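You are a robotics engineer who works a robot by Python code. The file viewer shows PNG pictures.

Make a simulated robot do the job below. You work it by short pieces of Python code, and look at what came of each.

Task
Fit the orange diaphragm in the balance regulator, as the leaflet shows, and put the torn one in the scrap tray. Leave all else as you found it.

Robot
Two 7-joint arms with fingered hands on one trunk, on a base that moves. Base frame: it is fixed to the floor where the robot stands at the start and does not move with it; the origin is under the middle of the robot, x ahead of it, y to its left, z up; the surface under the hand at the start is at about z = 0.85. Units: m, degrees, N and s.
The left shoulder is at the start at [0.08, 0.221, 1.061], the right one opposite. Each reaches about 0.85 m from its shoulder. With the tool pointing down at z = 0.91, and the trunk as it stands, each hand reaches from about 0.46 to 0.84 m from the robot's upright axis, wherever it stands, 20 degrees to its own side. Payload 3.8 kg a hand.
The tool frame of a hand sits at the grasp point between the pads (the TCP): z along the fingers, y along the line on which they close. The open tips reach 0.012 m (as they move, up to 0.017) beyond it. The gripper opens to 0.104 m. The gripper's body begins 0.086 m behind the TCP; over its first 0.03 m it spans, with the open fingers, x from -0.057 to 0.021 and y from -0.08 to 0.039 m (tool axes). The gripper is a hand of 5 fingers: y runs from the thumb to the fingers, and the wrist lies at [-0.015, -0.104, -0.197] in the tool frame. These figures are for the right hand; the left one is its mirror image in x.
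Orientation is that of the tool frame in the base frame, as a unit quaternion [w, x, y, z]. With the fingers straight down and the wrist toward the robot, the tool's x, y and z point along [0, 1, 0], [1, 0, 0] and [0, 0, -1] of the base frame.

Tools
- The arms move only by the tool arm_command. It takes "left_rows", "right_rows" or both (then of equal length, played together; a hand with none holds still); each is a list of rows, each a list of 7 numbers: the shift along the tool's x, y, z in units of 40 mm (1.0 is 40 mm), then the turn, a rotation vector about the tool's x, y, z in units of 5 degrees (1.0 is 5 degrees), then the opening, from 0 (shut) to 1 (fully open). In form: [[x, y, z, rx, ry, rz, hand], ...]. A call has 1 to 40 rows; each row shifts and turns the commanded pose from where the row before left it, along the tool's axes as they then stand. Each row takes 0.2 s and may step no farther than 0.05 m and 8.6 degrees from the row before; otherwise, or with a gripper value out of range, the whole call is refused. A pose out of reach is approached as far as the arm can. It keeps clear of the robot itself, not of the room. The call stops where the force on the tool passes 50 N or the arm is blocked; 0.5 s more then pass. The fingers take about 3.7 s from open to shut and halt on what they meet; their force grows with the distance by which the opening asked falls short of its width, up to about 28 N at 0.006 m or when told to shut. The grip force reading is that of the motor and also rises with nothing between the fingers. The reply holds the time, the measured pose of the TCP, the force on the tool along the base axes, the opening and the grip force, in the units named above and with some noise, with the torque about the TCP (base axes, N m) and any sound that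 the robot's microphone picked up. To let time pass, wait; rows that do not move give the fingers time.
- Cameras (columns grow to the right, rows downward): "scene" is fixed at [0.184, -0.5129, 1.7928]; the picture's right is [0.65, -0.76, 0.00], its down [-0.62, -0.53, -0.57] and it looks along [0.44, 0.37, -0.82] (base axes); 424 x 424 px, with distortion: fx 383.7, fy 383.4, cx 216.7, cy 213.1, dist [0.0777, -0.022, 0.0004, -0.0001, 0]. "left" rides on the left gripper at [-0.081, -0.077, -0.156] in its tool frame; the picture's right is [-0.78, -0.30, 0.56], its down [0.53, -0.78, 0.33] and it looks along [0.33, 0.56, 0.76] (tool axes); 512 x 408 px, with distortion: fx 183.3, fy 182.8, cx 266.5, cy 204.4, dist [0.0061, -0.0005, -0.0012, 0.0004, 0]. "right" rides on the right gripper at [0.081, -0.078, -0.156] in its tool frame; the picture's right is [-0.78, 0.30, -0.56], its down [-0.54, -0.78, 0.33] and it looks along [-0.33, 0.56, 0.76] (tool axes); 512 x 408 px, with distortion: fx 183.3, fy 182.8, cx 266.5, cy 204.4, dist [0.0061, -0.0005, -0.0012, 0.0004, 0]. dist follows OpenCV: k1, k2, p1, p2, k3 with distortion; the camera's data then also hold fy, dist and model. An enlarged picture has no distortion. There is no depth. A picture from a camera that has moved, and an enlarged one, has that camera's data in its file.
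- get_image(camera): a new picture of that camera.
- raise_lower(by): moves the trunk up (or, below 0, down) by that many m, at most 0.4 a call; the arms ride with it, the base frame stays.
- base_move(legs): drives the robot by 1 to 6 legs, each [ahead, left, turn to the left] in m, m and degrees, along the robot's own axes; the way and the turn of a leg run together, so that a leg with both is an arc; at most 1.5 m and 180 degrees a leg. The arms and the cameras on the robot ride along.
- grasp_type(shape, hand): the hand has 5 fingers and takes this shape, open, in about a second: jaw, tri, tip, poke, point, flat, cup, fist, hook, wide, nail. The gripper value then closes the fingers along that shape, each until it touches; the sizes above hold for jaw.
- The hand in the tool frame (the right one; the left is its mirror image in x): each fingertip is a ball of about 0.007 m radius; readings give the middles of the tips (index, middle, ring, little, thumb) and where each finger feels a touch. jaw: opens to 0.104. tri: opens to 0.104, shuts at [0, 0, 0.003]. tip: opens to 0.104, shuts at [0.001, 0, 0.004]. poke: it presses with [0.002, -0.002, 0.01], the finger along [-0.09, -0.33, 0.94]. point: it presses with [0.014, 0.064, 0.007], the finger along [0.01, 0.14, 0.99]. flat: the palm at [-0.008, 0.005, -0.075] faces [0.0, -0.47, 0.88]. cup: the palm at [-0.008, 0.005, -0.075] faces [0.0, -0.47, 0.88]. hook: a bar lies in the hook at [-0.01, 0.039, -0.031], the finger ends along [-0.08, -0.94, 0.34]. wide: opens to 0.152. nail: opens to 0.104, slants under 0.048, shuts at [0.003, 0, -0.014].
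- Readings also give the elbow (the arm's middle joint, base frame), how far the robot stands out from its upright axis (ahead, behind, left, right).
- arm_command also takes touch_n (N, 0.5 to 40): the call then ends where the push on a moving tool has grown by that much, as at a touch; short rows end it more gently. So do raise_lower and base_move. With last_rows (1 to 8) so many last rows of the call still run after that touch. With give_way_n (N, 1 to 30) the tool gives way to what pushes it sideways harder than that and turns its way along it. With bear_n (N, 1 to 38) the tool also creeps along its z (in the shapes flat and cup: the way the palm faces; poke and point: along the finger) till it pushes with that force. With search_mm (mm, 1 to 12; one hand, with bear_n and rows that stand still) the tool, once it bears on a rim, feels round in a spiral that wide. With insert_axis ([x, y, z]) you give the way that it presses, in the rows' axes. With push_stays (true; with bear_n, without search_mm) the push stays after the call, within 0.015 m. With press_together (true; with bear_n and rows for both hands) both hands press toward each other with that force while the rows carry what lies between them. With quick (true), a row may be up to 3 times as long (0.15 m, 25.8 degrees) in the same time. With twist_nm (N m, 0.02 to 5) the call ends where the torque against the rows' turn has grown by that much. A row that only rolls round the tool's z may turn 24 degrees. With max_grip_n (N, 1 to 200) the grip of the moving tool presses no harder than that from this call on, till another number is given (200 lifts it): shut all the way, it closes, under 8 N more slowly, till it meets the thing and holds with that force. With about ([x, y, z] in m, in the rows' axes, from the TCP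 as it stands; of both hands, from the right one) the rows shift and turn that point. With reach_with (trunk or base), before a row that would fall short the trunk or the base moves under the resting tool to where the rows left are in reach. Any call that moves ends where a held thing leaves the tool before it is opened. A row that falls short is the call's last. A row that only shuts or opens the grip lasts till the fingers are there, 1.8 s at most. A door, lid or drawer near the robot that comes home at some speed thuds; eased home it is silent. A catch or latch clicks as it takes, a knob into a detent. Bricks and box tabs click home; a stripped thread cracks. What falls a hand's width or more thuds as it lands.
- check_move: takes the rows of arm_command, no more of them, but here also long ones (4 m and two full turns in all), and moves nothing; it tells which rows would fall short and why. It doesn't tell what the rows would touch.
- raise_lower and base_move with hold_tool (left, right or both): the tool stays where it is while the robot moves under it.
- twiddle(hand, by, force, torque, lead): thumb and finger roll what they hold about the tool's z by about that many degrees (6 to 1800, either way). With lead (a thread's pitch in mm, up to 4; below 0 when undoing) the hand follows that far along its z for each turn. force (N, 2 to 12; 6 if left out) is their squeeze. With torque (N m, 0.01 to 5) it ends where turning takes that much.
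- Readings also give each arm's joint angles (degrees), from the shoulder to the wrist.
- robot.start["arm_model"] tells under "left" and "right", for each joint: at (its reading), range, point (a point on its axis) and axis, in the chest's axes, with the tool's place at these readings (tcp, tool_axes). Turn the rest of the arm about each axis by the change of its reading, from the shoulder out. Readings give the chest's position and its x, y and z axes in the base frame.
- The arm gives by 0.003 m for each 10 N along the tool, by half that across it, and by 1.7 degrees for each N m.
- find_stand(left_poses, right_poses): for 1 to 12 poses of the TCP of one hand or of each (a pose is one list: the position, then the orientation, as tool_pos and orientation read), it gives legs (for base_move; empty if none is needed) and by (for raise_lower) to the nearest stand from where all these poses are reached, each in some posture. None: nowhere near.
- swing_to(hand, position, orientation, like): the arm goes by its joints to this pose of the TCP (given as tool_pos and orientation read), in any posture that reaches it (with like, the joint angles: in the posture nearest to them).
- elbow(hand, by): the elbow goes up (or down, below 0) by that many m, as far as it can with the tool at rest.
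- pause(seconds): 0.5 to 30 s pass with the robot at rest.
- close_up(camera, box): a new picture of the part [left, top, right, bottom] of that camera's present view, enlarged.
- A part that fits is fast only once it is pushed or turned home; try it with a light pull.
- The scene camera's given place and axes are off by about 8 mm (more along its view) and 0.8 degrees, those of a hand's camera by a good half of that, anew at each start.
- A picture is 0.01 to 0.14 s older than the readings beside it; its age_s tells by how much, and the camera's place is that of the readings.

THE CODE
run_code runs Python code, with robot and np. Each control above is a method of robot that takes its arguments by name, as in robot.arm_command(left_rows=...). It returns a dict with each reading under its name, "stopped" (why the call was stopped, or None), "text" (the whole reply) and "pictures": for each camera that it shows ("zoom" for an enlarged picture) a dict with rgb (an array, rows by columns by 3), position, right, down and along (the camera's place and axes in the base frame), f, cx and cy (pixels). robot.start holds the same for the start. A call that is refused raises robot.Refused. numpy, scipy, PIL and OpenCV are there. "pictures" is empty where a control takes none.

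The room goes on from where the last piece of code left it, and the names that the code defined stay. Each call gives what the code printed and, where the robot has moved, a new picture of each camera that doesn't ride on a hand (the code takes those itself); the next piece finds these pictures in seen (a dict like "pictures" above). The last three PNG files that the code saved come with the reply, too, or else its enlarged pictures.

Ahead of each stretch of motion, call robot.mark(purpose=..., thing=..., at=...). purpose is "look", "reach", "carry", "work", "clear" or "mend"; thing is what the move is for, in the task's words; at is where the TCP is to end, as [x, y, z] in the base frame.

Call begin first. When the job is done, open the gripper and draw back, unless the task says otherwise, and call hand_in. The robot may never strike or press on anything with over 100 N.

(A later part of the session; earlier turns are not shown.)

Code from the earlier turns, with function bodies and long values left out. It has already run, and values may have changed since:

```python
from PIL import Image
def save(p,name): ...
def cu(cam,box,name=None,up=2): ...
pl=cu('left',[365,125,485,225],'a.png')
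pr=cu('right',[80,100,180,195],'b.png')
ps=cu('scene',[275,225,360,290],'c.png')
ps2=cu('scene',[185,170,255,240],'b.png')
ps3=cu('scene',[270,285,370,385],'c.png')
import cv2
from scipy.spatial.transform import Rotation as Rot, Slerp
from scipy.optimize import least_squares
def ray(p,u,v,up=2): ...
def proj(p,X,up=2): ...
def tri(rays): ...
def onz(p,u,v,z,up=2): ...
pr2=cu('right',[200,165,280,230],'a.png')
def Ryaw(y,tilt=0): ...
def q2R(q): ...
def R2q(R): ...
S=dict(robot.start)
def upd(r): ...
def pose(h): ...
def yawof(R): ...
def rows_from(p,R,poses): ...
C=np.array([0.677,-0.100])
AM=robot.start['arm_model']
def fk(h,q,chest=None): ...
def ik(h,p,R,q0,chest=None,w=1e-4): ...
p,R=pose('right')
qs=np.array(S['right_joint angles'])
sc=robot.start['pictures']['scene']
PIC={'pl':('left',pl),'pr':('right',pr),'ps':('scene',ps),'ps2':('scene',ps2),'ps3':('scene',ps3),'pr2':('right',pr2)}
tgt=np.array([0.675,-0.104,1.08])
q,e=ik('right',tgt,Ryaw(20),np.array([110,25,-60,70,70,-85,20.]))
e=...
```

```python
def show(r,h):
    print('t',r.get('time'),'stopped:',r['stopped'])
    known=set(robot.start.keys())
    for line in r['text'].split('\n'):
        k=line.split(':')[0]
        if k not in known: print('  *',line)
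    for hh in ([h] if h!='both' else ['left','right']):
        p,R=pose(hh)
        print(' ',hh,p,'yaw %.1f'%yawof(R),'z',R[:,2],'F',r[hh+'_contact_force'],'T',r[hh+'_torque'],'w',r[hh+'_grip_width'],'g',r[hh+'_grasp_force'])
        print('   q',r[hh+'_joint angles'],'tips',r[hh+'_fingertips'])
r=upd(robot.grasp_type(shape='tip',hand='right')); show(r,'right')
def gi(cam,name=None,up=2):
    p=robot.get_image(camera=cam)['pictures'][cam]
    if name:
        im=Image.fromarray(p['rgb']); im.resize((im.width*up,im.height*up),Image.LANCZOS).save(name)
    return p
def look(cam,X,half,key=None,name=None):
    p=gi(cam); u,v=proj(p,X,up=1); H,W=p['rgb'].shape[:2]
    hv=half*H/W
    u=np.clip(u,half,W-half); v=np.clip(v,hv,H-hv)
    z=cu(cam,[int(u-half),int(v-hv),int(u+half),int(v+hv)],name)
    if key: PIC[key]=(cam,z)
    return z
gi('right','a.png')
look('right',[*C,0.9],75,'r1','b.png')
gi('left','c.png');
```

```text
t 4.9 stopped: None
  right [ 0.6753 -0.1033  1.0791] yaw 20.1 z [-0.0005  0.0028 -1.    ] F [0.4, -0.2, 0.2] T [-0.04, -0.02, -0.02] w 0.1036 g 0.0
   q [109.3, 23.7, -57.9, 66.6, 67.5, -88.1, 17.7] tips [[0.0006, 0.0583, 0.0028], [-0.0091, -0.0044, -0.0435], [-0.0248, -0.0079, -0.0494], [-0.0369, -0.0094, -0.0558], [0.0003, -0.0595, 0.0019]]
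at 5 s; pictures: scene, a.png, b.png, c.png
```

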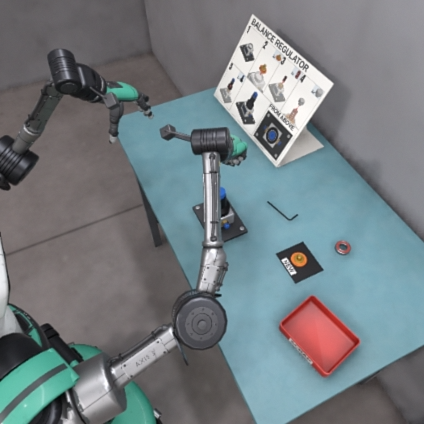

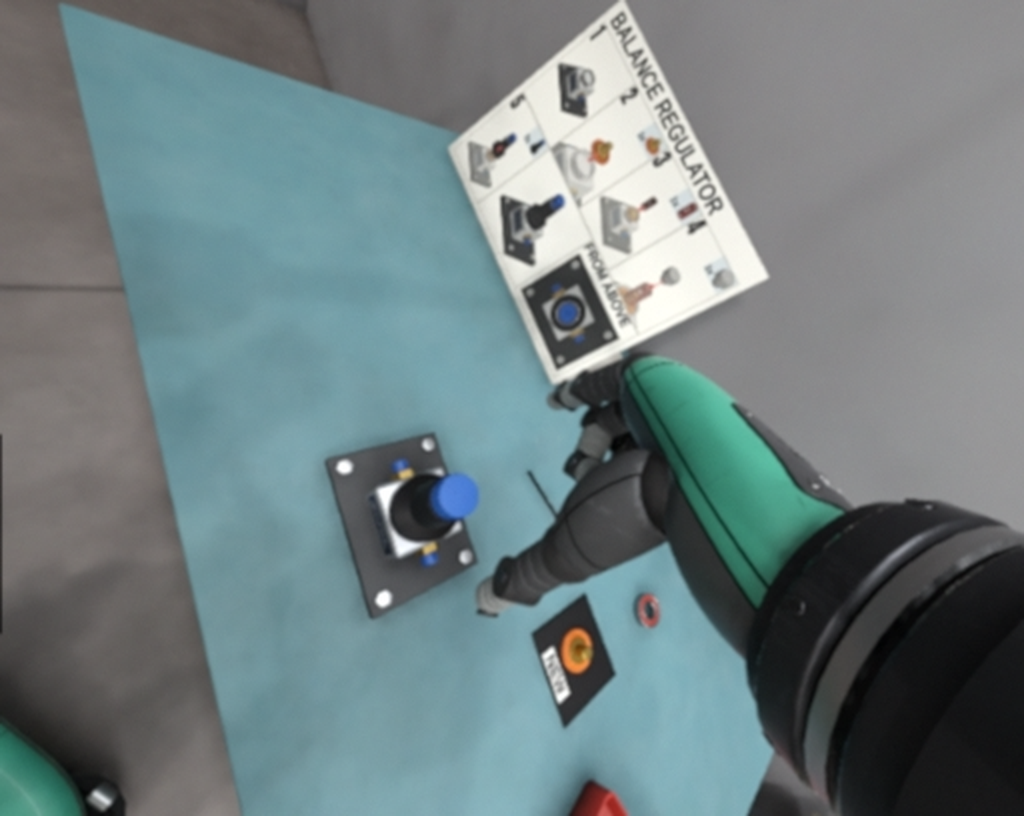

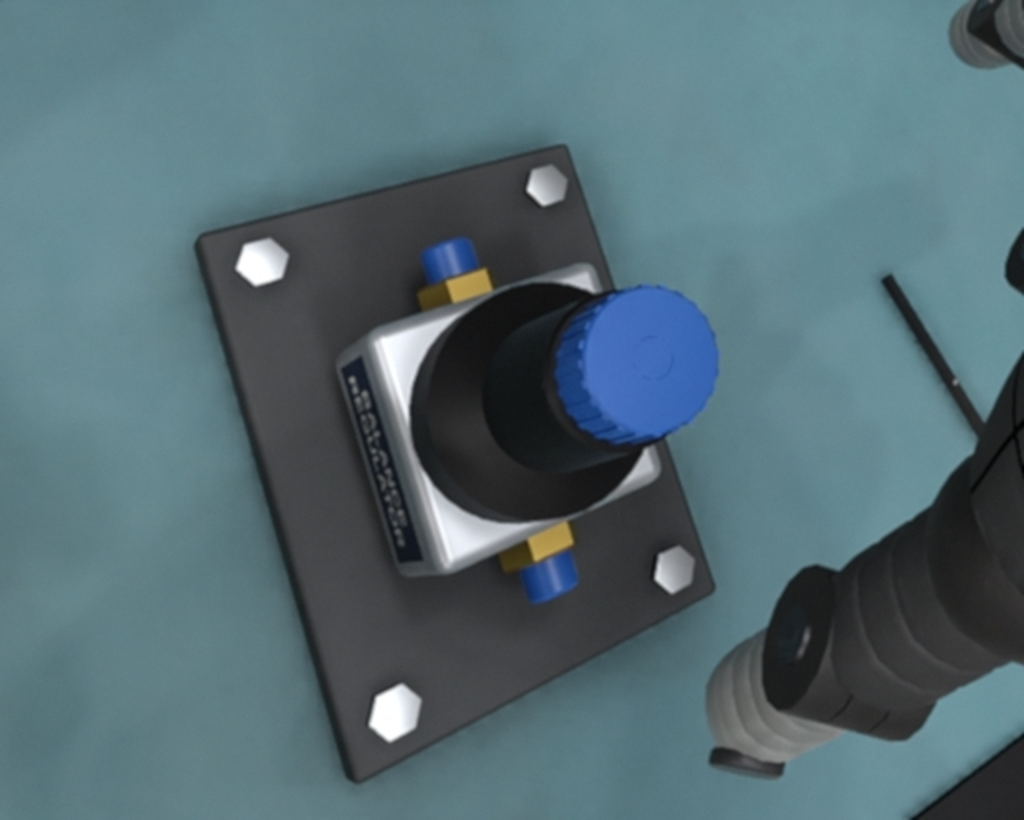

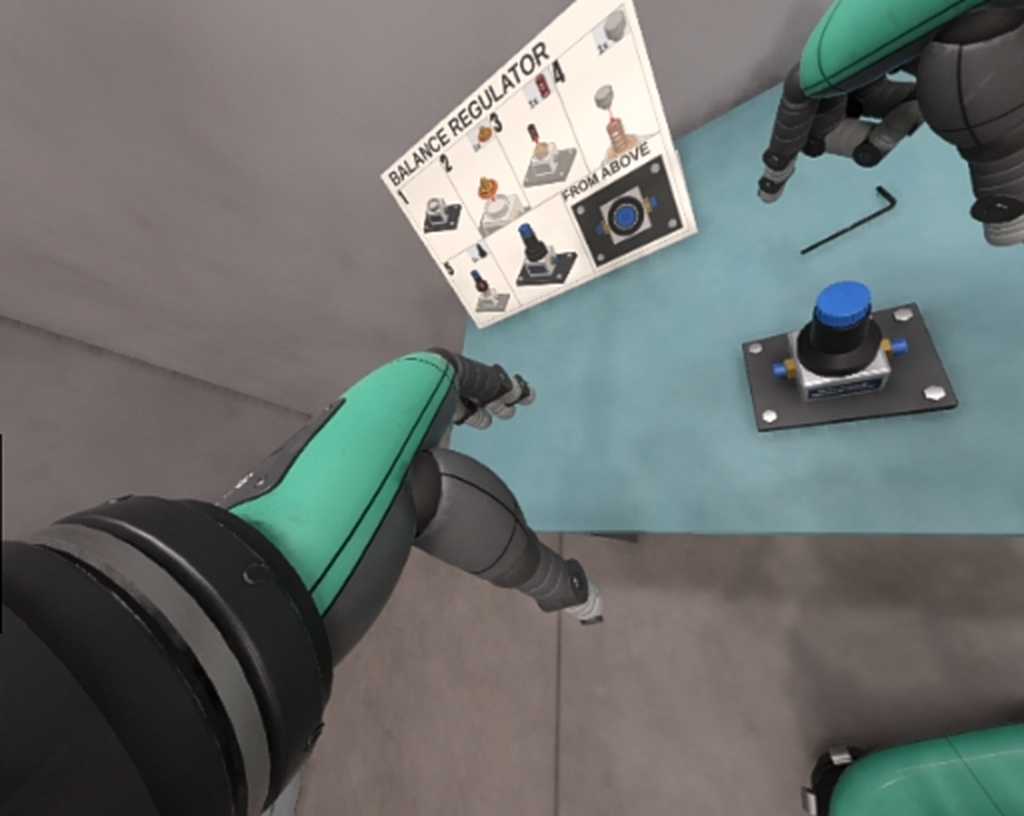

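```python
look('right',[0.712,-0.358,0.855],50,'r1_card','a.png')
PIC['r1_leaf']=('right',cu('right',[200,0,440,192]))
PIC['s_card']=('scene',cu('scene',[258,192,358,292],'b.png'))
PIC['s_reg']=('scene',cu('scene',[185,178,255,248],'c.png'))
```

```text
at 5 s; pictures: a.png, b.png, c.png
```

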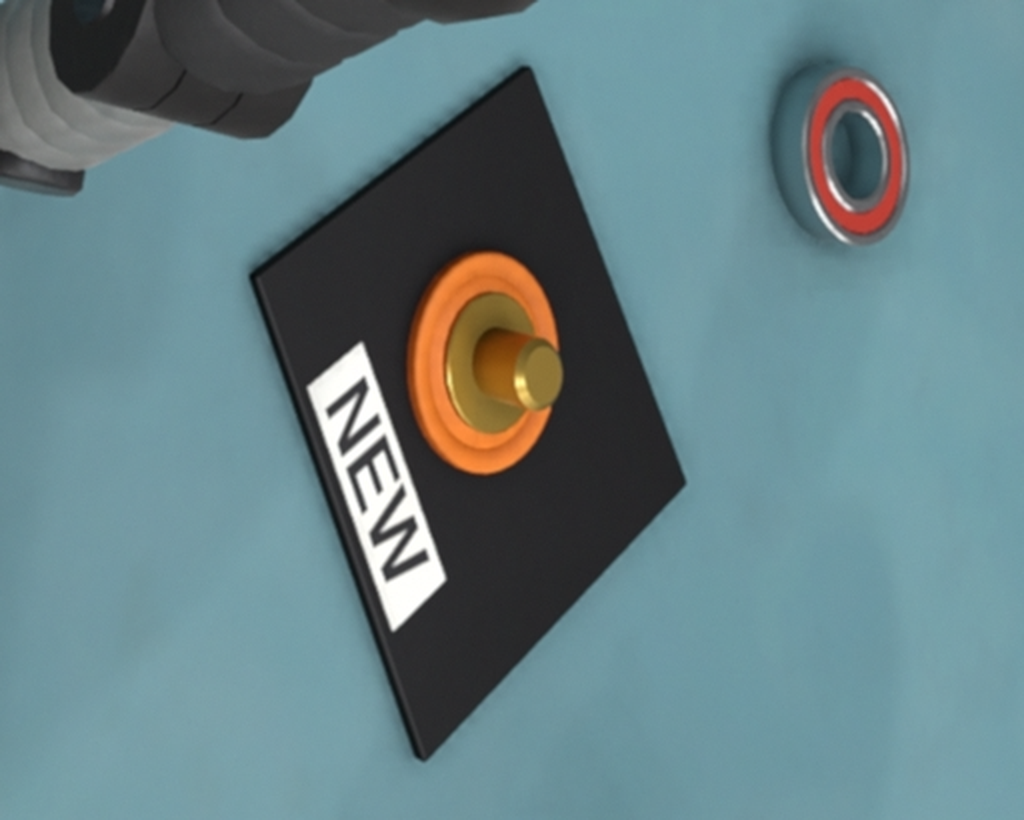

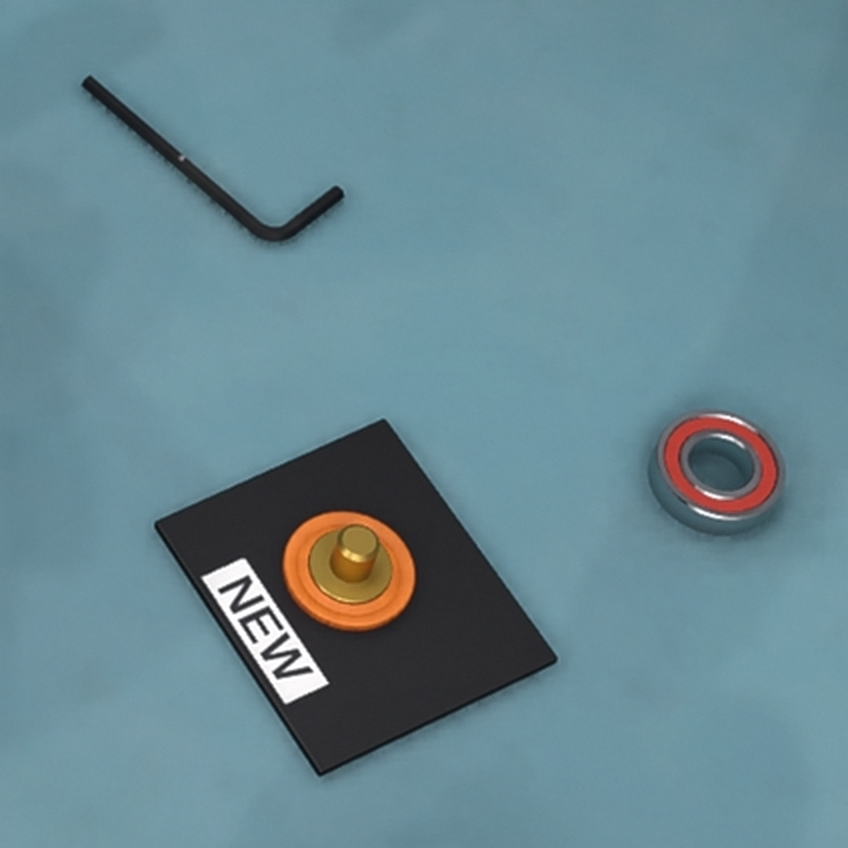

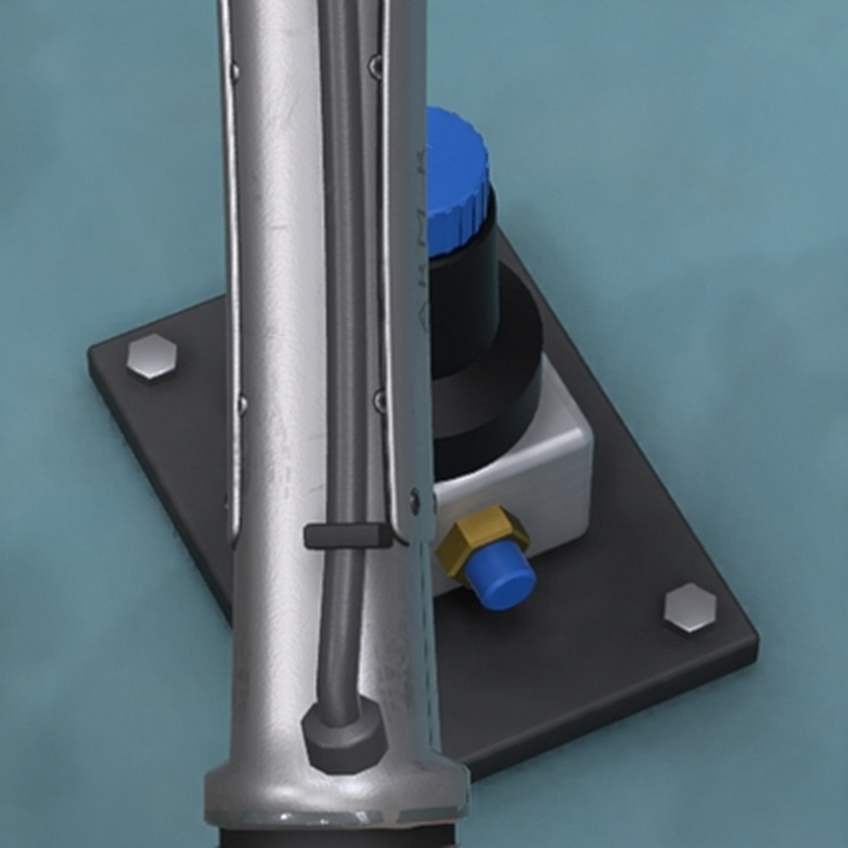

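```python
def sv(key,name,up=2):
    im=Image.fromarray(PIC[key][1]['rgb']); im.resize((im.width*up,im.height*up),Image.LANCZOS).save(name)
sv('r1_leaf','a.png');sv('r_leaf','b.png');sv('s_leaf','c.png')
```

```text
at 5 s; pictures: a.png, b.png, c.png
```

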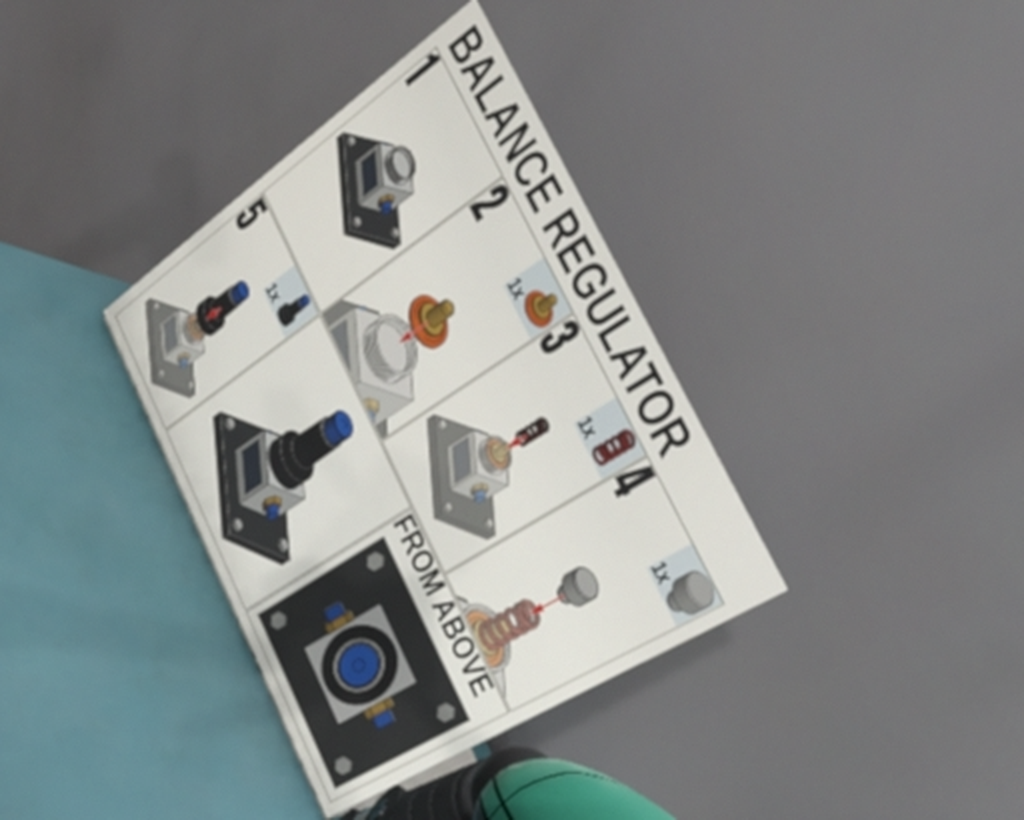

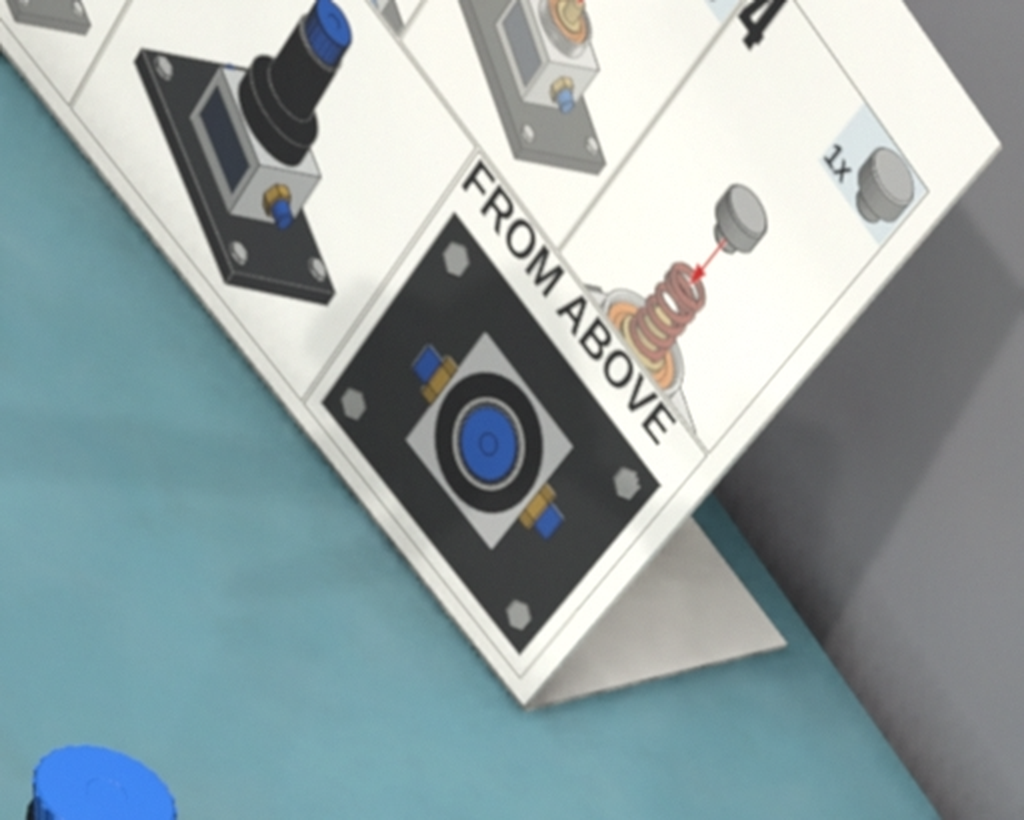

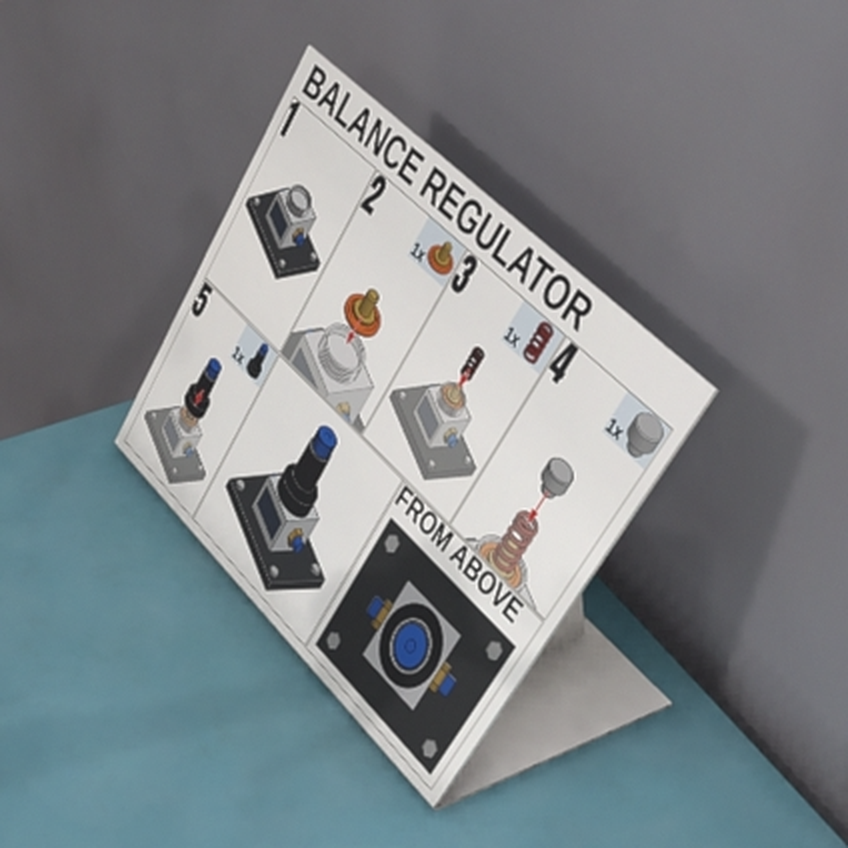

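```python
OBS={
'pl':dict(knob=(485,201),A=(130,402),B=(727,266),C=(855,586),D=(188,679)),
'pr':dict(knob=(559,144),B=(836,583),C=(539,701),D=(224,305)),
'ps2':dict(knob=(416,256)),
'r1':dict(knob=(653,357),A=(547,185),B=(674.5,569),C=(395.5,712),D=(263,261)),
's_reg':dict(B=(690,606),D=(152,355)),
'ps':dict(n1=(115,429),n2=(65,452),n3=(166,601),n4=(215,577),stem=(252,409)),
's_card':dict(n1=(245,558),n2=(202,577),n3=(286,704),n4=(329,683),stem=(358,541),k1=(384,419),k2=(557,657),brg=(720,466)),
'pr2':dict(n1=(236,428),n2=(183,461),n3=(318,639),n4=(369,602),stem=(407,407),k1=(388,214),k2=(624,533),brg=(768,272)),
'r1_card':dict(n1=(362,341),n2=(307,386),n3=(393,632),n4=(447,579),stem=(542,374),k1=(529,66),k2=(687,483),brg=(856,156)),
'r1_leaf':dict(f0=(358.5,665),f1=(375,561),f2=(445.5,712),f3=(343,765.5),f4=(278,621),tl=(474,-2),tr=(787,588),bl=(104,313)),
'r_leaf':dict(f0=(488,443),f1=(456,259),f2=(626,483),f3=(518,614.5),f4=(353,404),tr=(1000,143)),
's_leaf':dict(f0=(410.5,646),f1=(391.5,543),f2=(493.5,650),f3=(429.5,748),f4=(333,640.5),tl=(308,45),tr=(715,391),bl=(115,441)),
's_leaf2':dict(f0=(389.5,426),f1=(345,182),f2=(588,436),f3=(434.5,672),f4=(203.5,414)),
'l_leaf':dict(f0=(726,536.5),f1=(613.5,520),f2=(798,416),f3=(842,554),f4=(663.5,637.5),tl=(114,434),bl=(361,817)),
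}
def camM(p): return np.array([p['right'],p['down'],p['along']]).T
def corr(p,e):
    M=camM(p); M2=M@cv2.Rodrigues(np.array(e[3:6],float))[0]
    q=dict(p); q['position']=np.array(p['position'])+M@e[:3]; q['right'],q['down'],q['along']=M2.T
    return q
E={c:np.zeros(6) for c in ['left','right','scene']}
def BA(extra=None,verbose=True):
    global E,L,PE
    names=sorted({n for o in OBS.values() for n in o}); keys=list(OBS)
    X0=[tri([ray(corr(PIC[k][1],E[PIC[k][0]]),*OBS[k][n]) for k in keys if n in OBS[k]])[0] for n in names]
    cams=['left','right','scene']
    def unpack(x):
        e={c:x[6*i:6*i+6] for i,c in enumerate(cams)}
        Lm={n:x[18+3*i:21+3*i] for i,n in enumerate(names)}
        o=18+3*len(names); pe={k:x[o+6*i:o+6*i+6] for i,k in enumerate(keys)}
        return e,Lm,pe
    def f(x,det=False):
        e,Lm,pe=unpack(x); res=[]
        for k in keys:
            c,p=PIC[k]; q=corr(p,e[c]+pe[k])
            rr=(proj(q,np.array([Lm[n] for n in OBS[k]]))-np.array(list(OBS[k].values())))
            if det: print(k,dict(zip(OBS[k],np.linalg.norm(rr,axis=1).round(1).tolist())))
            res+=list(rr.ravel()/1.0)
            s=(0.0002,np.radians(0.06)) if c!='scene' else (0.00002,np.radians(0.01))
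            res+=list(pe[k][:3]/s[0])+list(pe[k][3:]/s[1])
        for c in cams:
            s=(0.003,np.radians(0.35)) if c!='scene' else (0.007,np.radians(0.6))
            res+=list(e[c][:3]/s[0])+list(e[c][3:]/s[1])
        m=np.mean([Lm[n] for n in 'ABCD'],0)
        res+=[(Lm[n][2]-m[2])/0.0002 for n in 'ABCD']+list((Lm['knob'][:2]-m[:2])/0.0003)
        m=np.mean([Lm[n][2] for n in ['n1','n2','n3','n4','k1','k2']])
        res+=[(Lm[n][2]-m)/0.0004 for n in ['n1','n2','n3','n4','k1','k2']]
        if extra: res+=extra(Lm,e)
        return np.array(res)
    x0=np.r_[np.concatenate([E[c] for c in cams]),np.ravel(X0),np.zeros(6*len(keys))]
    s=least_squares(f,x0,x_scale=0.001,loss='soft_l1',f_scale=2)
    E,L,PE=unpack(s.x); sd=np.sqrt(np.diag(np.linalg.inv(s.jac.T@s.jac))); _,Ls,_=unpack(sd)
    if verbose:
        f(s.x,True)
        for c in cams: print(c,E[c][:3],np.degrees(E[c][3:]))
        for n in names: print(n,L[n],Ls[n])
    print('cost',s.cost)
BA()
def cp(key): return corr(PIC[key][1],E[PIC[key][0]]+PE.get(key,np.zeros(6)))
```

```text
pl {'knob': 0.1, 'A': 0.4, 'B': 0.1, 'C': 0.2, 'D': 0.4}
pr {'knob': 1.4, 'B': 0.2, 'C': 0.4, 'D': 0.9}
ps2 {'knob': 0.2}
r1 {'knob': 1.3, 'A': 0.3, 'B': 0.9, 'C': 0.1, 'D': 0.1}
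s_reg {'B': 0.6, 'D': 0.6}
ps {'n1': 0.7, 'n2': 0.6, 'n3': 1.4, 'n4': 1.0, 'stem': 1.2}
s_card {'n1': 0.5, 'n2': 0.4, 'n3': 0.3, 'n4': 0.4, 'stem': 0.7, 'k1': 0.9, 'k2': 0.6, 'brg': 0.6}
pr2 {'n1': 0.4, 'n2': 0.4, 'n3': 0.3, 'n4': 0.9, 'stem': 1.0, 'k1': 1.1, 'k2': 0.4, 'brg': 0.7}
r1_card {'n1': 0.6, 'n2': 0.2, 'n3': 0.5, 'n4': 0.6, 'stem': 0.7, 'k1': 1.6, 'k2': 0.2, 'brg': 0.2}
r1_leaf {'f0': 0.3, 'f1': 0.2, 'f2': 0.6, 'f3': 0.5, 'f4': 0.4, 'tl': 0.5, 'tr': 0.5, 'bl': 0.4}
r_leaf {'f0': 0.6, 'f1': 0.2, 'f2': 0.9, 'f3': 0.3, 'f4': 0.4, 'tr': 0.5}
s_leaf {'f0': 0.3, 'f1': 0.7, 'f2': 0.4, 'f3': 0.5, 'f4': 0.2, 'tl': 0.2, 'tr': 0.6, 'bl': 0.4}
s_leaf2 {'f0': 0.4, 'f1': 0.5, 'f2': 0.7, 'f3': 0.4, 'f4': 0.3}
l_leaf {'f0': 0.2, 'f1': 0.2, 'f2': 0.1, 'f3': 0.2, 'f4': 0.6, 'tl': 0.3, 'bl': 0.7}
left [ 0.0007 -0.0028  0.0011] [ 0.2822 -0.1601 -0.3473]
right [-0.0012  0.0005 -0.0015] [-0.1694  0.1926 -0.2655]
scene [ 0.0001 -0.0023  0.0012] [0.0199 0.0405 0.3429]
A [ 0.7431 -0.0616  0.8559] [0.0028 0.0023 0.0027]
B [ 0.693  -0.176   0.8559] [0.0027 0.0023 0.0027]
C [ 0.6155 -0.142   0.8559] [0.0025 0.0021 0.0027]
D [ 0.6658 -0.0276  0.8559] [0.0026 0.0021 0.0027]
bl [1.1099 0.2862 0.8421] [0.0058 0.0043 0.0044]
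brg [ 0.8282 -0.4289  0.8504] [0.0035 0.0031 0.0029]
f0 [ 1.0198 -0.0433  0.8999] [0.0039 0.003  0.0028]
f1 [1.0583 0.0037 0.9334] [0.0041 0.0031 0.0028]
f2 [ 1.018  -0.1032  0.934 ] [0.0038 0.003  0.0027]
f3 [ 0.982  -0.0899  0.866 ] [0.0038 0.0029 0.0029]
f4 [1.021  0.017  0.8667] [0.004 0.003 0.003]
k1 [ 0.7763 -0.3322  0.8432] [0.0032 0.0028 0.0028]
k2 [ 0.7361 -0.4238  0.8435] [0.0032 0.0029 0.0029]
knob [ 0.6793 -0.1016  0.9812] [0.0026 0.0022 0.0025]
n1 [ 0.7014 -0.3265  0.8436] [0.003  0.0026 0.0028]
n2 [ 0.6866 -0.3199  0.8436] [0.0029 0.0026 0.0028]
n3 [ 0.6661 -0.3665  0.8438] [0.0029 0.0027 0.0028]
n4 [ 0.681  -0.3729  0.844 ] [0.003  0.0027 0.0028]
stem [ 0.7184 -0.3554  0.8653] [0.0031 0.0027 0.0028]
tl [1.248  0.2319 1.107 ] [0.005  0.0037 0.0026]
tr [ 1.1012 -0.1641  1.1071] [0.0041 0.0033 0.0025]
cost 19.494881384993803
at 5 s; pictures: none, as the robot has not moved
```

```python
def fitcirc(obs,c0,z0,r0,free_c=False):
    # obs: list of (pic, [(u,v),..]) points on a horizontal circle
    def f(x):
        c=x[2:4] if free_c else c0
        return np.array([np.linalg.norm(onz(p,u,v,x[0])[:2]-c)-x[1] for p,uvs in obs for u,v in uvs])
    s=least_squares(f,[z0,r0]+(list(c0) if free_c else []),x_scale=0.001)
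    return s.x,np.abs(s.fun).max().round(4)
C=L['knob'][:2].copy()
print('knob top',fitcirc([(cp('pl'),[(500,129),(597,190),(470,274),(378,215)]),(cp('r1'),[(650,286),(718,360),(645,437),(583,360)])],C,0.98,0.017))
print('tube top',fitcirc([(cp('pl'),[(460,330),(364,262),(599,235)]),(cp('pr'),[(585,264),(461,165),(653,212)]),(cp('ps2'),[(416,365),(337,295),(496,295)])],C,0.96,0.018))
print('tube bottom',fitcirc([(cp('pl'),[(455,429),(400,418),(540,404)]),(cp('pr'),[(575,373),(500,350)]),(cp('ps2'),[(417,476)]),(cp('r1'),[(484,400),(520,463)])],C,0.92,0.018))
print('skirt top',fitcirc([(cp('pl'),[(450,491),(298,390),(643,355),(600,283)]),(cp('pr'),[(575,432),(406,290),(694,345)]),(cp('r1'),[(530,283),(520,521)])],C,0.91,0.03))
print('skirt bottom',fitcirc([(cp('pl'),[(450,524),(360,503),(560,492)]),(cp('pr'),[(575,468),(480,440),(660,446)]),(cp('r1'),[(411,420)])],C,0.9,0.03))
look('left',[0.675,-0.103,1.10],70,None,'a.png')
look('right',[0.675,-0.103,1.10],70,None,'b.png');
```

```text
knob top (array([0.9812, 0.0157]), np.float64(0.0007))
tube top (array([0.9644, 0.0179]), np.float64(0.0003))
tube bottom (array([0.9231, 0.0186]), np.float64(0.0003))
skirt top (array([0.9147, 0.0296]), np.float64(0.0005))
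skirt bottom (array([0.8969, 0.029 ]), np.float64(0.0005))
at 5 s; pictures: a.png, b.png
```

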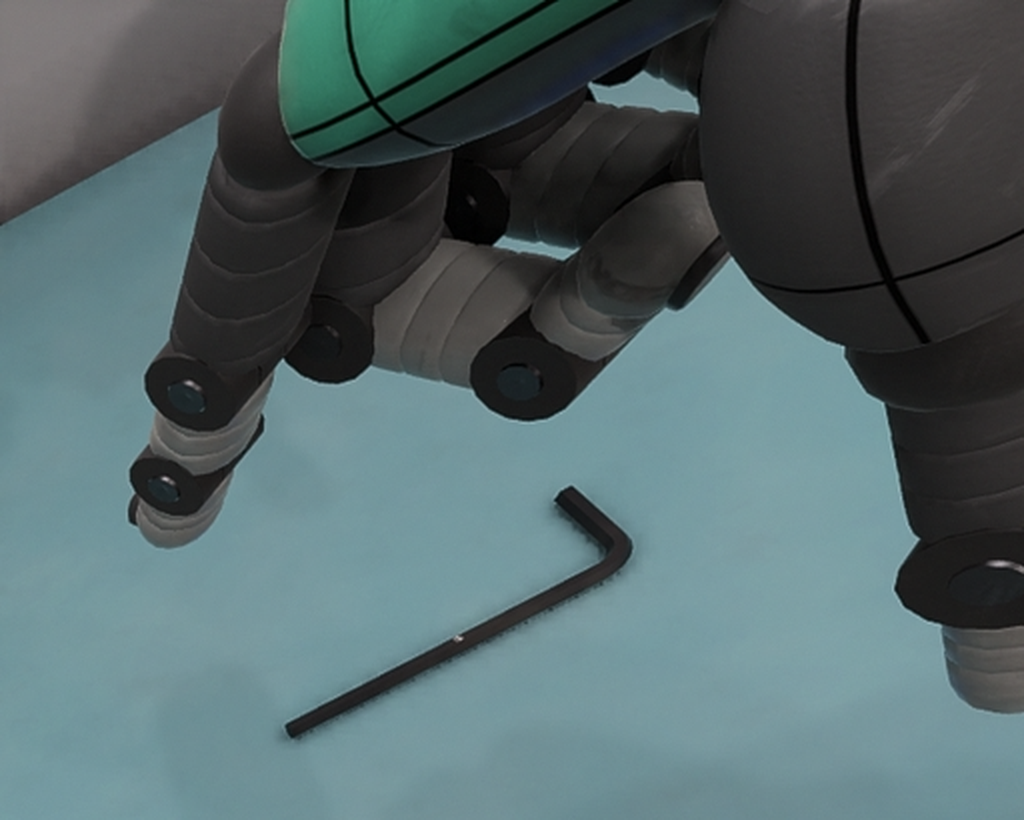

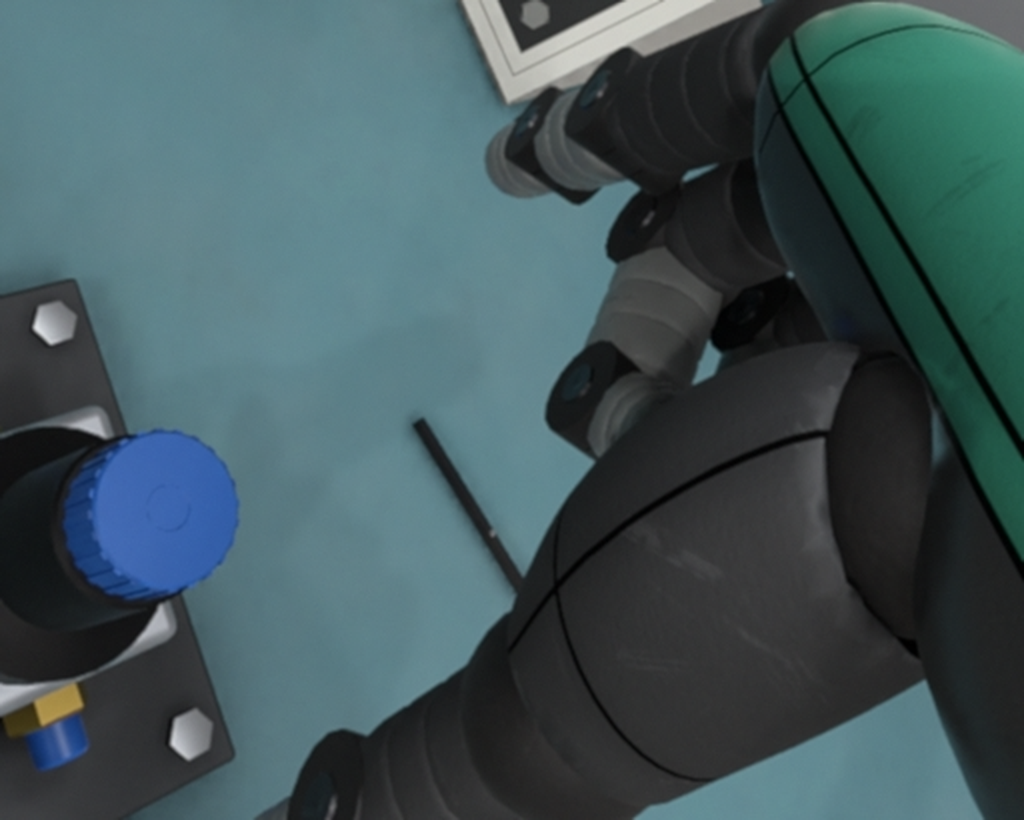

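```python
look('left',[0.675,-0.103,1.10],70,'l_f'); look('right',[0.675,-0.103,1.10],70,'r_f')
p,R=pose('right')
for n,a,b in [('mDIP',(519,381),(577,379)),('mPIP',(322,340),(650,216)),('iPIP',(186,396),(596,88)),('iDIP',(163,488),(528,122)),('itip',(178,508),(522,161))]:
    X,e=tri([ray(cp('l_f'),*a),ray(cp('r_f'),*b)]); print(n,R.T@(X-p),e)
def overlay(key,name,pts=[],circles=[],balls=[]):
    q=cp(key); im=np.array(Image.fromarray(q['rgb']).resize((q['rgb'].shape[1]*2,q['rgb'].shape[0]*2),Image.LANCZOS))
    for X in pts:
        u=proj(q,X); cv2.drawMarker(im,(int(round(u[0])),int(round(u[1]))),(0,255,0),cv2.MARKER_CROSS,12,1)
    a=np.linspace(0,2*np.pi,60)
    for (x,y,z,r) in circles:
        u=proj(q,np.c_[x+r*np.cos(a),y+r*np.sin(a),z+0*a]); cv2.polylines(im,[np.round(u*8).astype(np.int32)],True,(0,255,0),1,cv2.LINE_AA,3)
    for X,r in balls:
        d=X-q['position'];d/=np.linalg.norm(d);e1=np.cross(d,[0,0,1]);e1/=np.linalg.norm(e1);e2=np.cross(d,e1)
        u=proj(q,X+r*(np.outer(np.cos(a),e1)+np.outer(np.sin(a),e2))); cv2.polylines(im,[np.round(u*8).astype(np.int32)],True,(255,255,0),1,cv2.LINE_AA,3)
    Image.fromarray(im).save(name)
def tips(h):
    p,R=pose(h); return [p+R@np.array(t) for t in S[h+'_fingertips']]
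overlay('l_f','a.png',balls=[(t,0.007) for t in tips('right')])
overlay('r1','b.png',balls=[(t,0.007) for t in tips('right')])
```

```text
mDIP [-0.0082  0.0086 -0.0197] [0.0, 0.0]
mPIP [-0.0128  0.0399 -0.0194] [0.0004, 0.0004]
iPIP [ 0.0069  0.0474 -0.0269] [0.0, 0.0]
iDIP [ 0.0026  0.0564 -0.0018] [0.0002, 0.0002]
itip [-0.0066  0.0616  0.0136] [0.0001, 0.0001]
at 5 s; pictures: a.png, b.png
```

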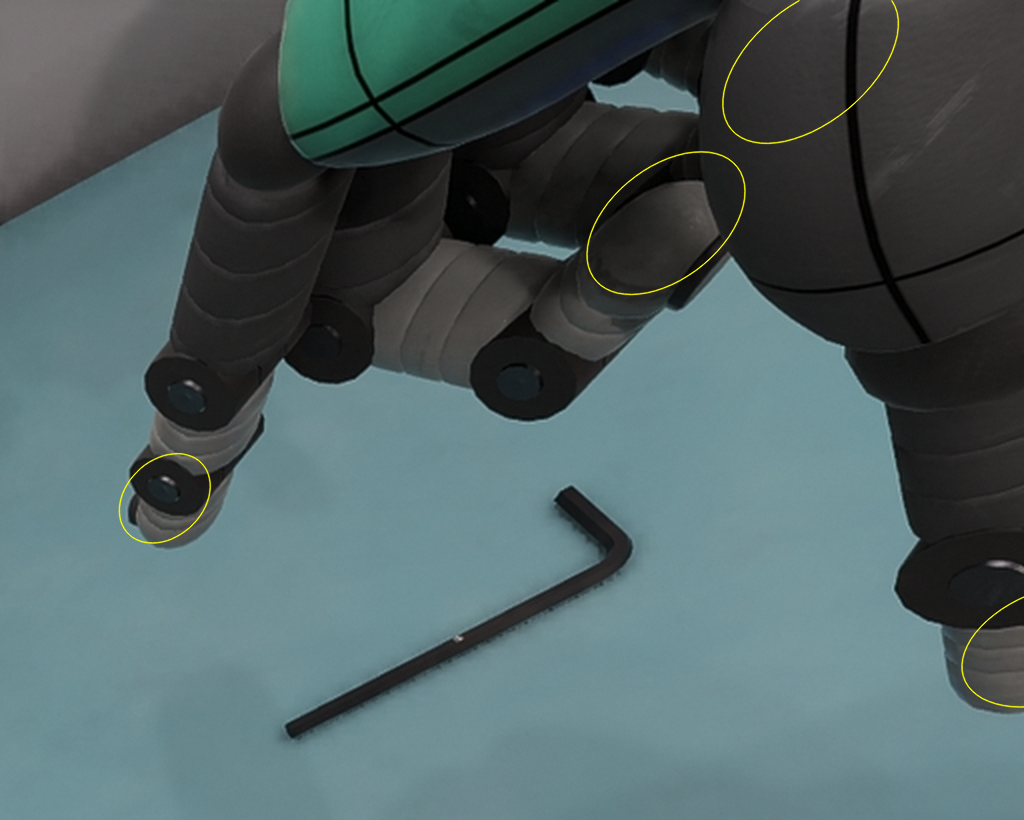

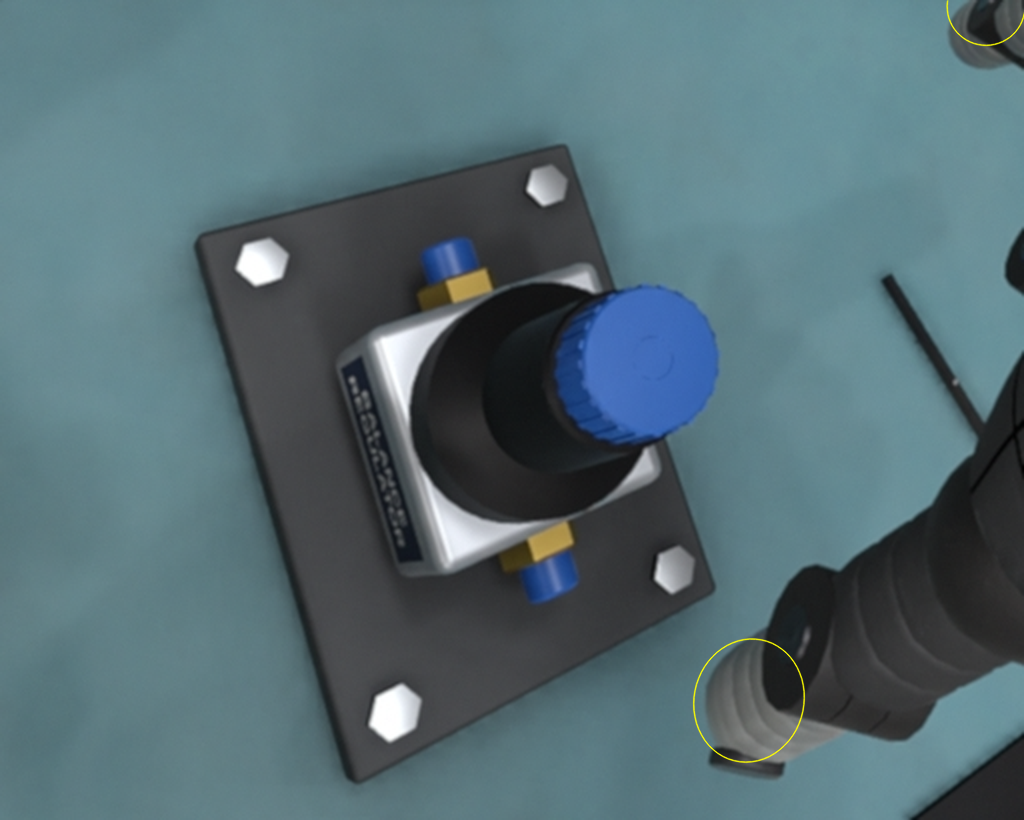

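```python
def smooth(t): return t*t*(3-2*t)
def plan(h,wps,g=None,vmax=0.03,wmax=8.0,n=None,start=None,g0=None,gwin=(0,1),blend=0.03):
    """wps: list of (pos,R). Rounded polyline with eased speed. Returns poses."""
    p0,Rs=start if start else pose(h)
    P=[p0]+[np.array(w[0],float) for w in wps]; Rl=[Rs]+[w[1] for w in wps]
    rot=Rot.from_matrix(np.array(Rl))
    seg=[max(np.linalg.norm(P[i+1]-P[i])/vmax,np.degrees((rot[i].inv()*rot[i+1]).magnitude())/wmax,1e-3) for i in range(len(wps))]
    T=np.r_[0,np.cumsum(seg)]; P=np.array(P)
    lin=lambda s:np.array([np.interp(s,T,P[:,k]) for k in range(3)])
    def pos(s):
        for i in range(1,len(T)-1):
            b=min(blend/vmax,seg[i-1]/2,seg[i]/2)
            if abs(s-T[i])<b:
                u=(s-T[i]+b)/(2*b); return (1-u)**2*lin(T[i]-b)+2*u*(1-u)*P[i]+u*u*lin(T[i]+b)
        return lin(s)
    sl=Slerp(T,rot)
    N=n or max(2,int(np.ceil(T[-1]+2)))
    w=np.minimum(1,np.minimum(np.arange(1,N+1),np.arange(N,0,-1))/3.0); s=np.minimum(np.cumsum(w)/w.sum()*T[-1],T[-1])
    if g0 is None: g0=G[h]
    if g is None: g=g0
    out=[]
    for si in s:
        u=np.clip((si/T[-1]-gwin[0])/(gwin[1]-gwin[0]),0,1)
        out.append((pos(si),sl(si).as_matrix(),float(g if u>0 else g0)))
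    return out
G={'left':1.0,'right':1.0}
def play(h,poses,quiet=False,start=None,**kw):
    rows=rows_from(*(start if start else pose(h)),poses)
    r=upd(robot.arm_command(**{h+'_rows':rows},**kw)); G[h]=poses[-1][2]
    if not quiet: show(r,h)
    return r
def go(h,wps,g=None,vmax=0.03,wmax=8.0,n=None,gwin=(0,1),blend=0.03,**kw):
    return play(h,plan(h,wps,g,vmax,wmax,n,gwin=gwin,blend=blend),**kw)
def chk(h,poses): print(robot.check_move(**{h+'_rows':rows_from(*pose(h),poses)})['text'].split('\n')[0])
def grip(h,g,n=1,**kw):
    r=upd(robot.arm_command(**{h+'_rows':[[0,0,0,0,0,0,g]]*n},**kw)); G[h]=g; show(r,h); return r
W=0.104
for y0 in [-50,-40,-30]:
    chk('right',[([*C,1.01],Ryaw(y0),1),([*C,0.95],Ryaw(y0),1)]+[([*C,0.95],Ryaw(y),1) for y in range(y0+10,101,10)])
```

```text
right hand would fall short: row 17 (row 17: the arm is stretched; short by 0.003 m and 7.0 degrees; the last pose is in reach with the trunk moved by -0.1 m; with reach_with the robot looks for a place from which the rows are in reach)
right hand would fall short: row 16 (row 16: the arm is stretched; short by 0.003 m and 7.0 degrees; the last pose is in reach with the trunk moved by -0.1 m; with reach_with the robot looks for a place from which the rows are in reach)
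right hand would fall short: row 15 (row 15: the arm is stretched; short by 0.0 m and 8.0 degrees; the last pose is in reach with the trunk moved by -0.1 m; with reach_with the robot looks for a place from which the rows are in reach)
at 5 s; pictures: scene
```

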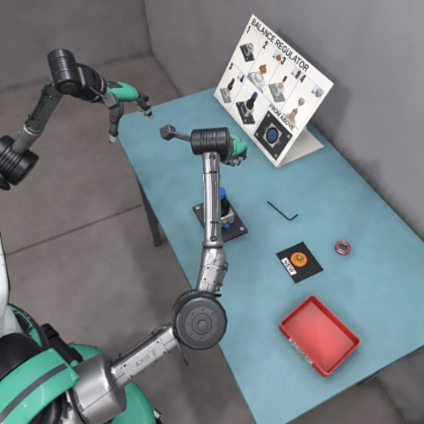

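```python
robot.mark(purpose='reach',thing='bonnet of the balance regulator',at=[float(C[0]),float(C[1]),0.948])
r=upd(robot.grasp_type(shape='jaw',hand='right'))
go('right',[([*C,1.008],Ryaw(-40))],g=0.062/W)
look('right',[*C,0.9],90,'r2','a.png')
look('left',[*C,0.96],75,'l2','b.png')
gi('right','c.png');
```

```text
t 8.4 stopped: None
  * right joints allow a turn about the tool's z of: [40.0, -120.0]
  right [ 0.678  -0.1017  1.0082] yaw -40.1 z [ 0.0027 -0.001  -1.    ] F [0.1, 0.2, 0.3] T [0.01, 0.03, -0.01] w 0.0611 g 0.1
   q [107.7, 13.7, -69.2, 64.3, 44.4, -106.6, 77.1] tips [[0.006, 0.0381, 0.0036], [-0.0104, 0.0376, 0.0042], [-0.0281, 0.039, 0.0004], [-0.043, 0.0398, -0.0124], [-0.0007, -0.0396, 0.0027]]
at 8 s; pictures: scene, a.png, b.png, c.png
```

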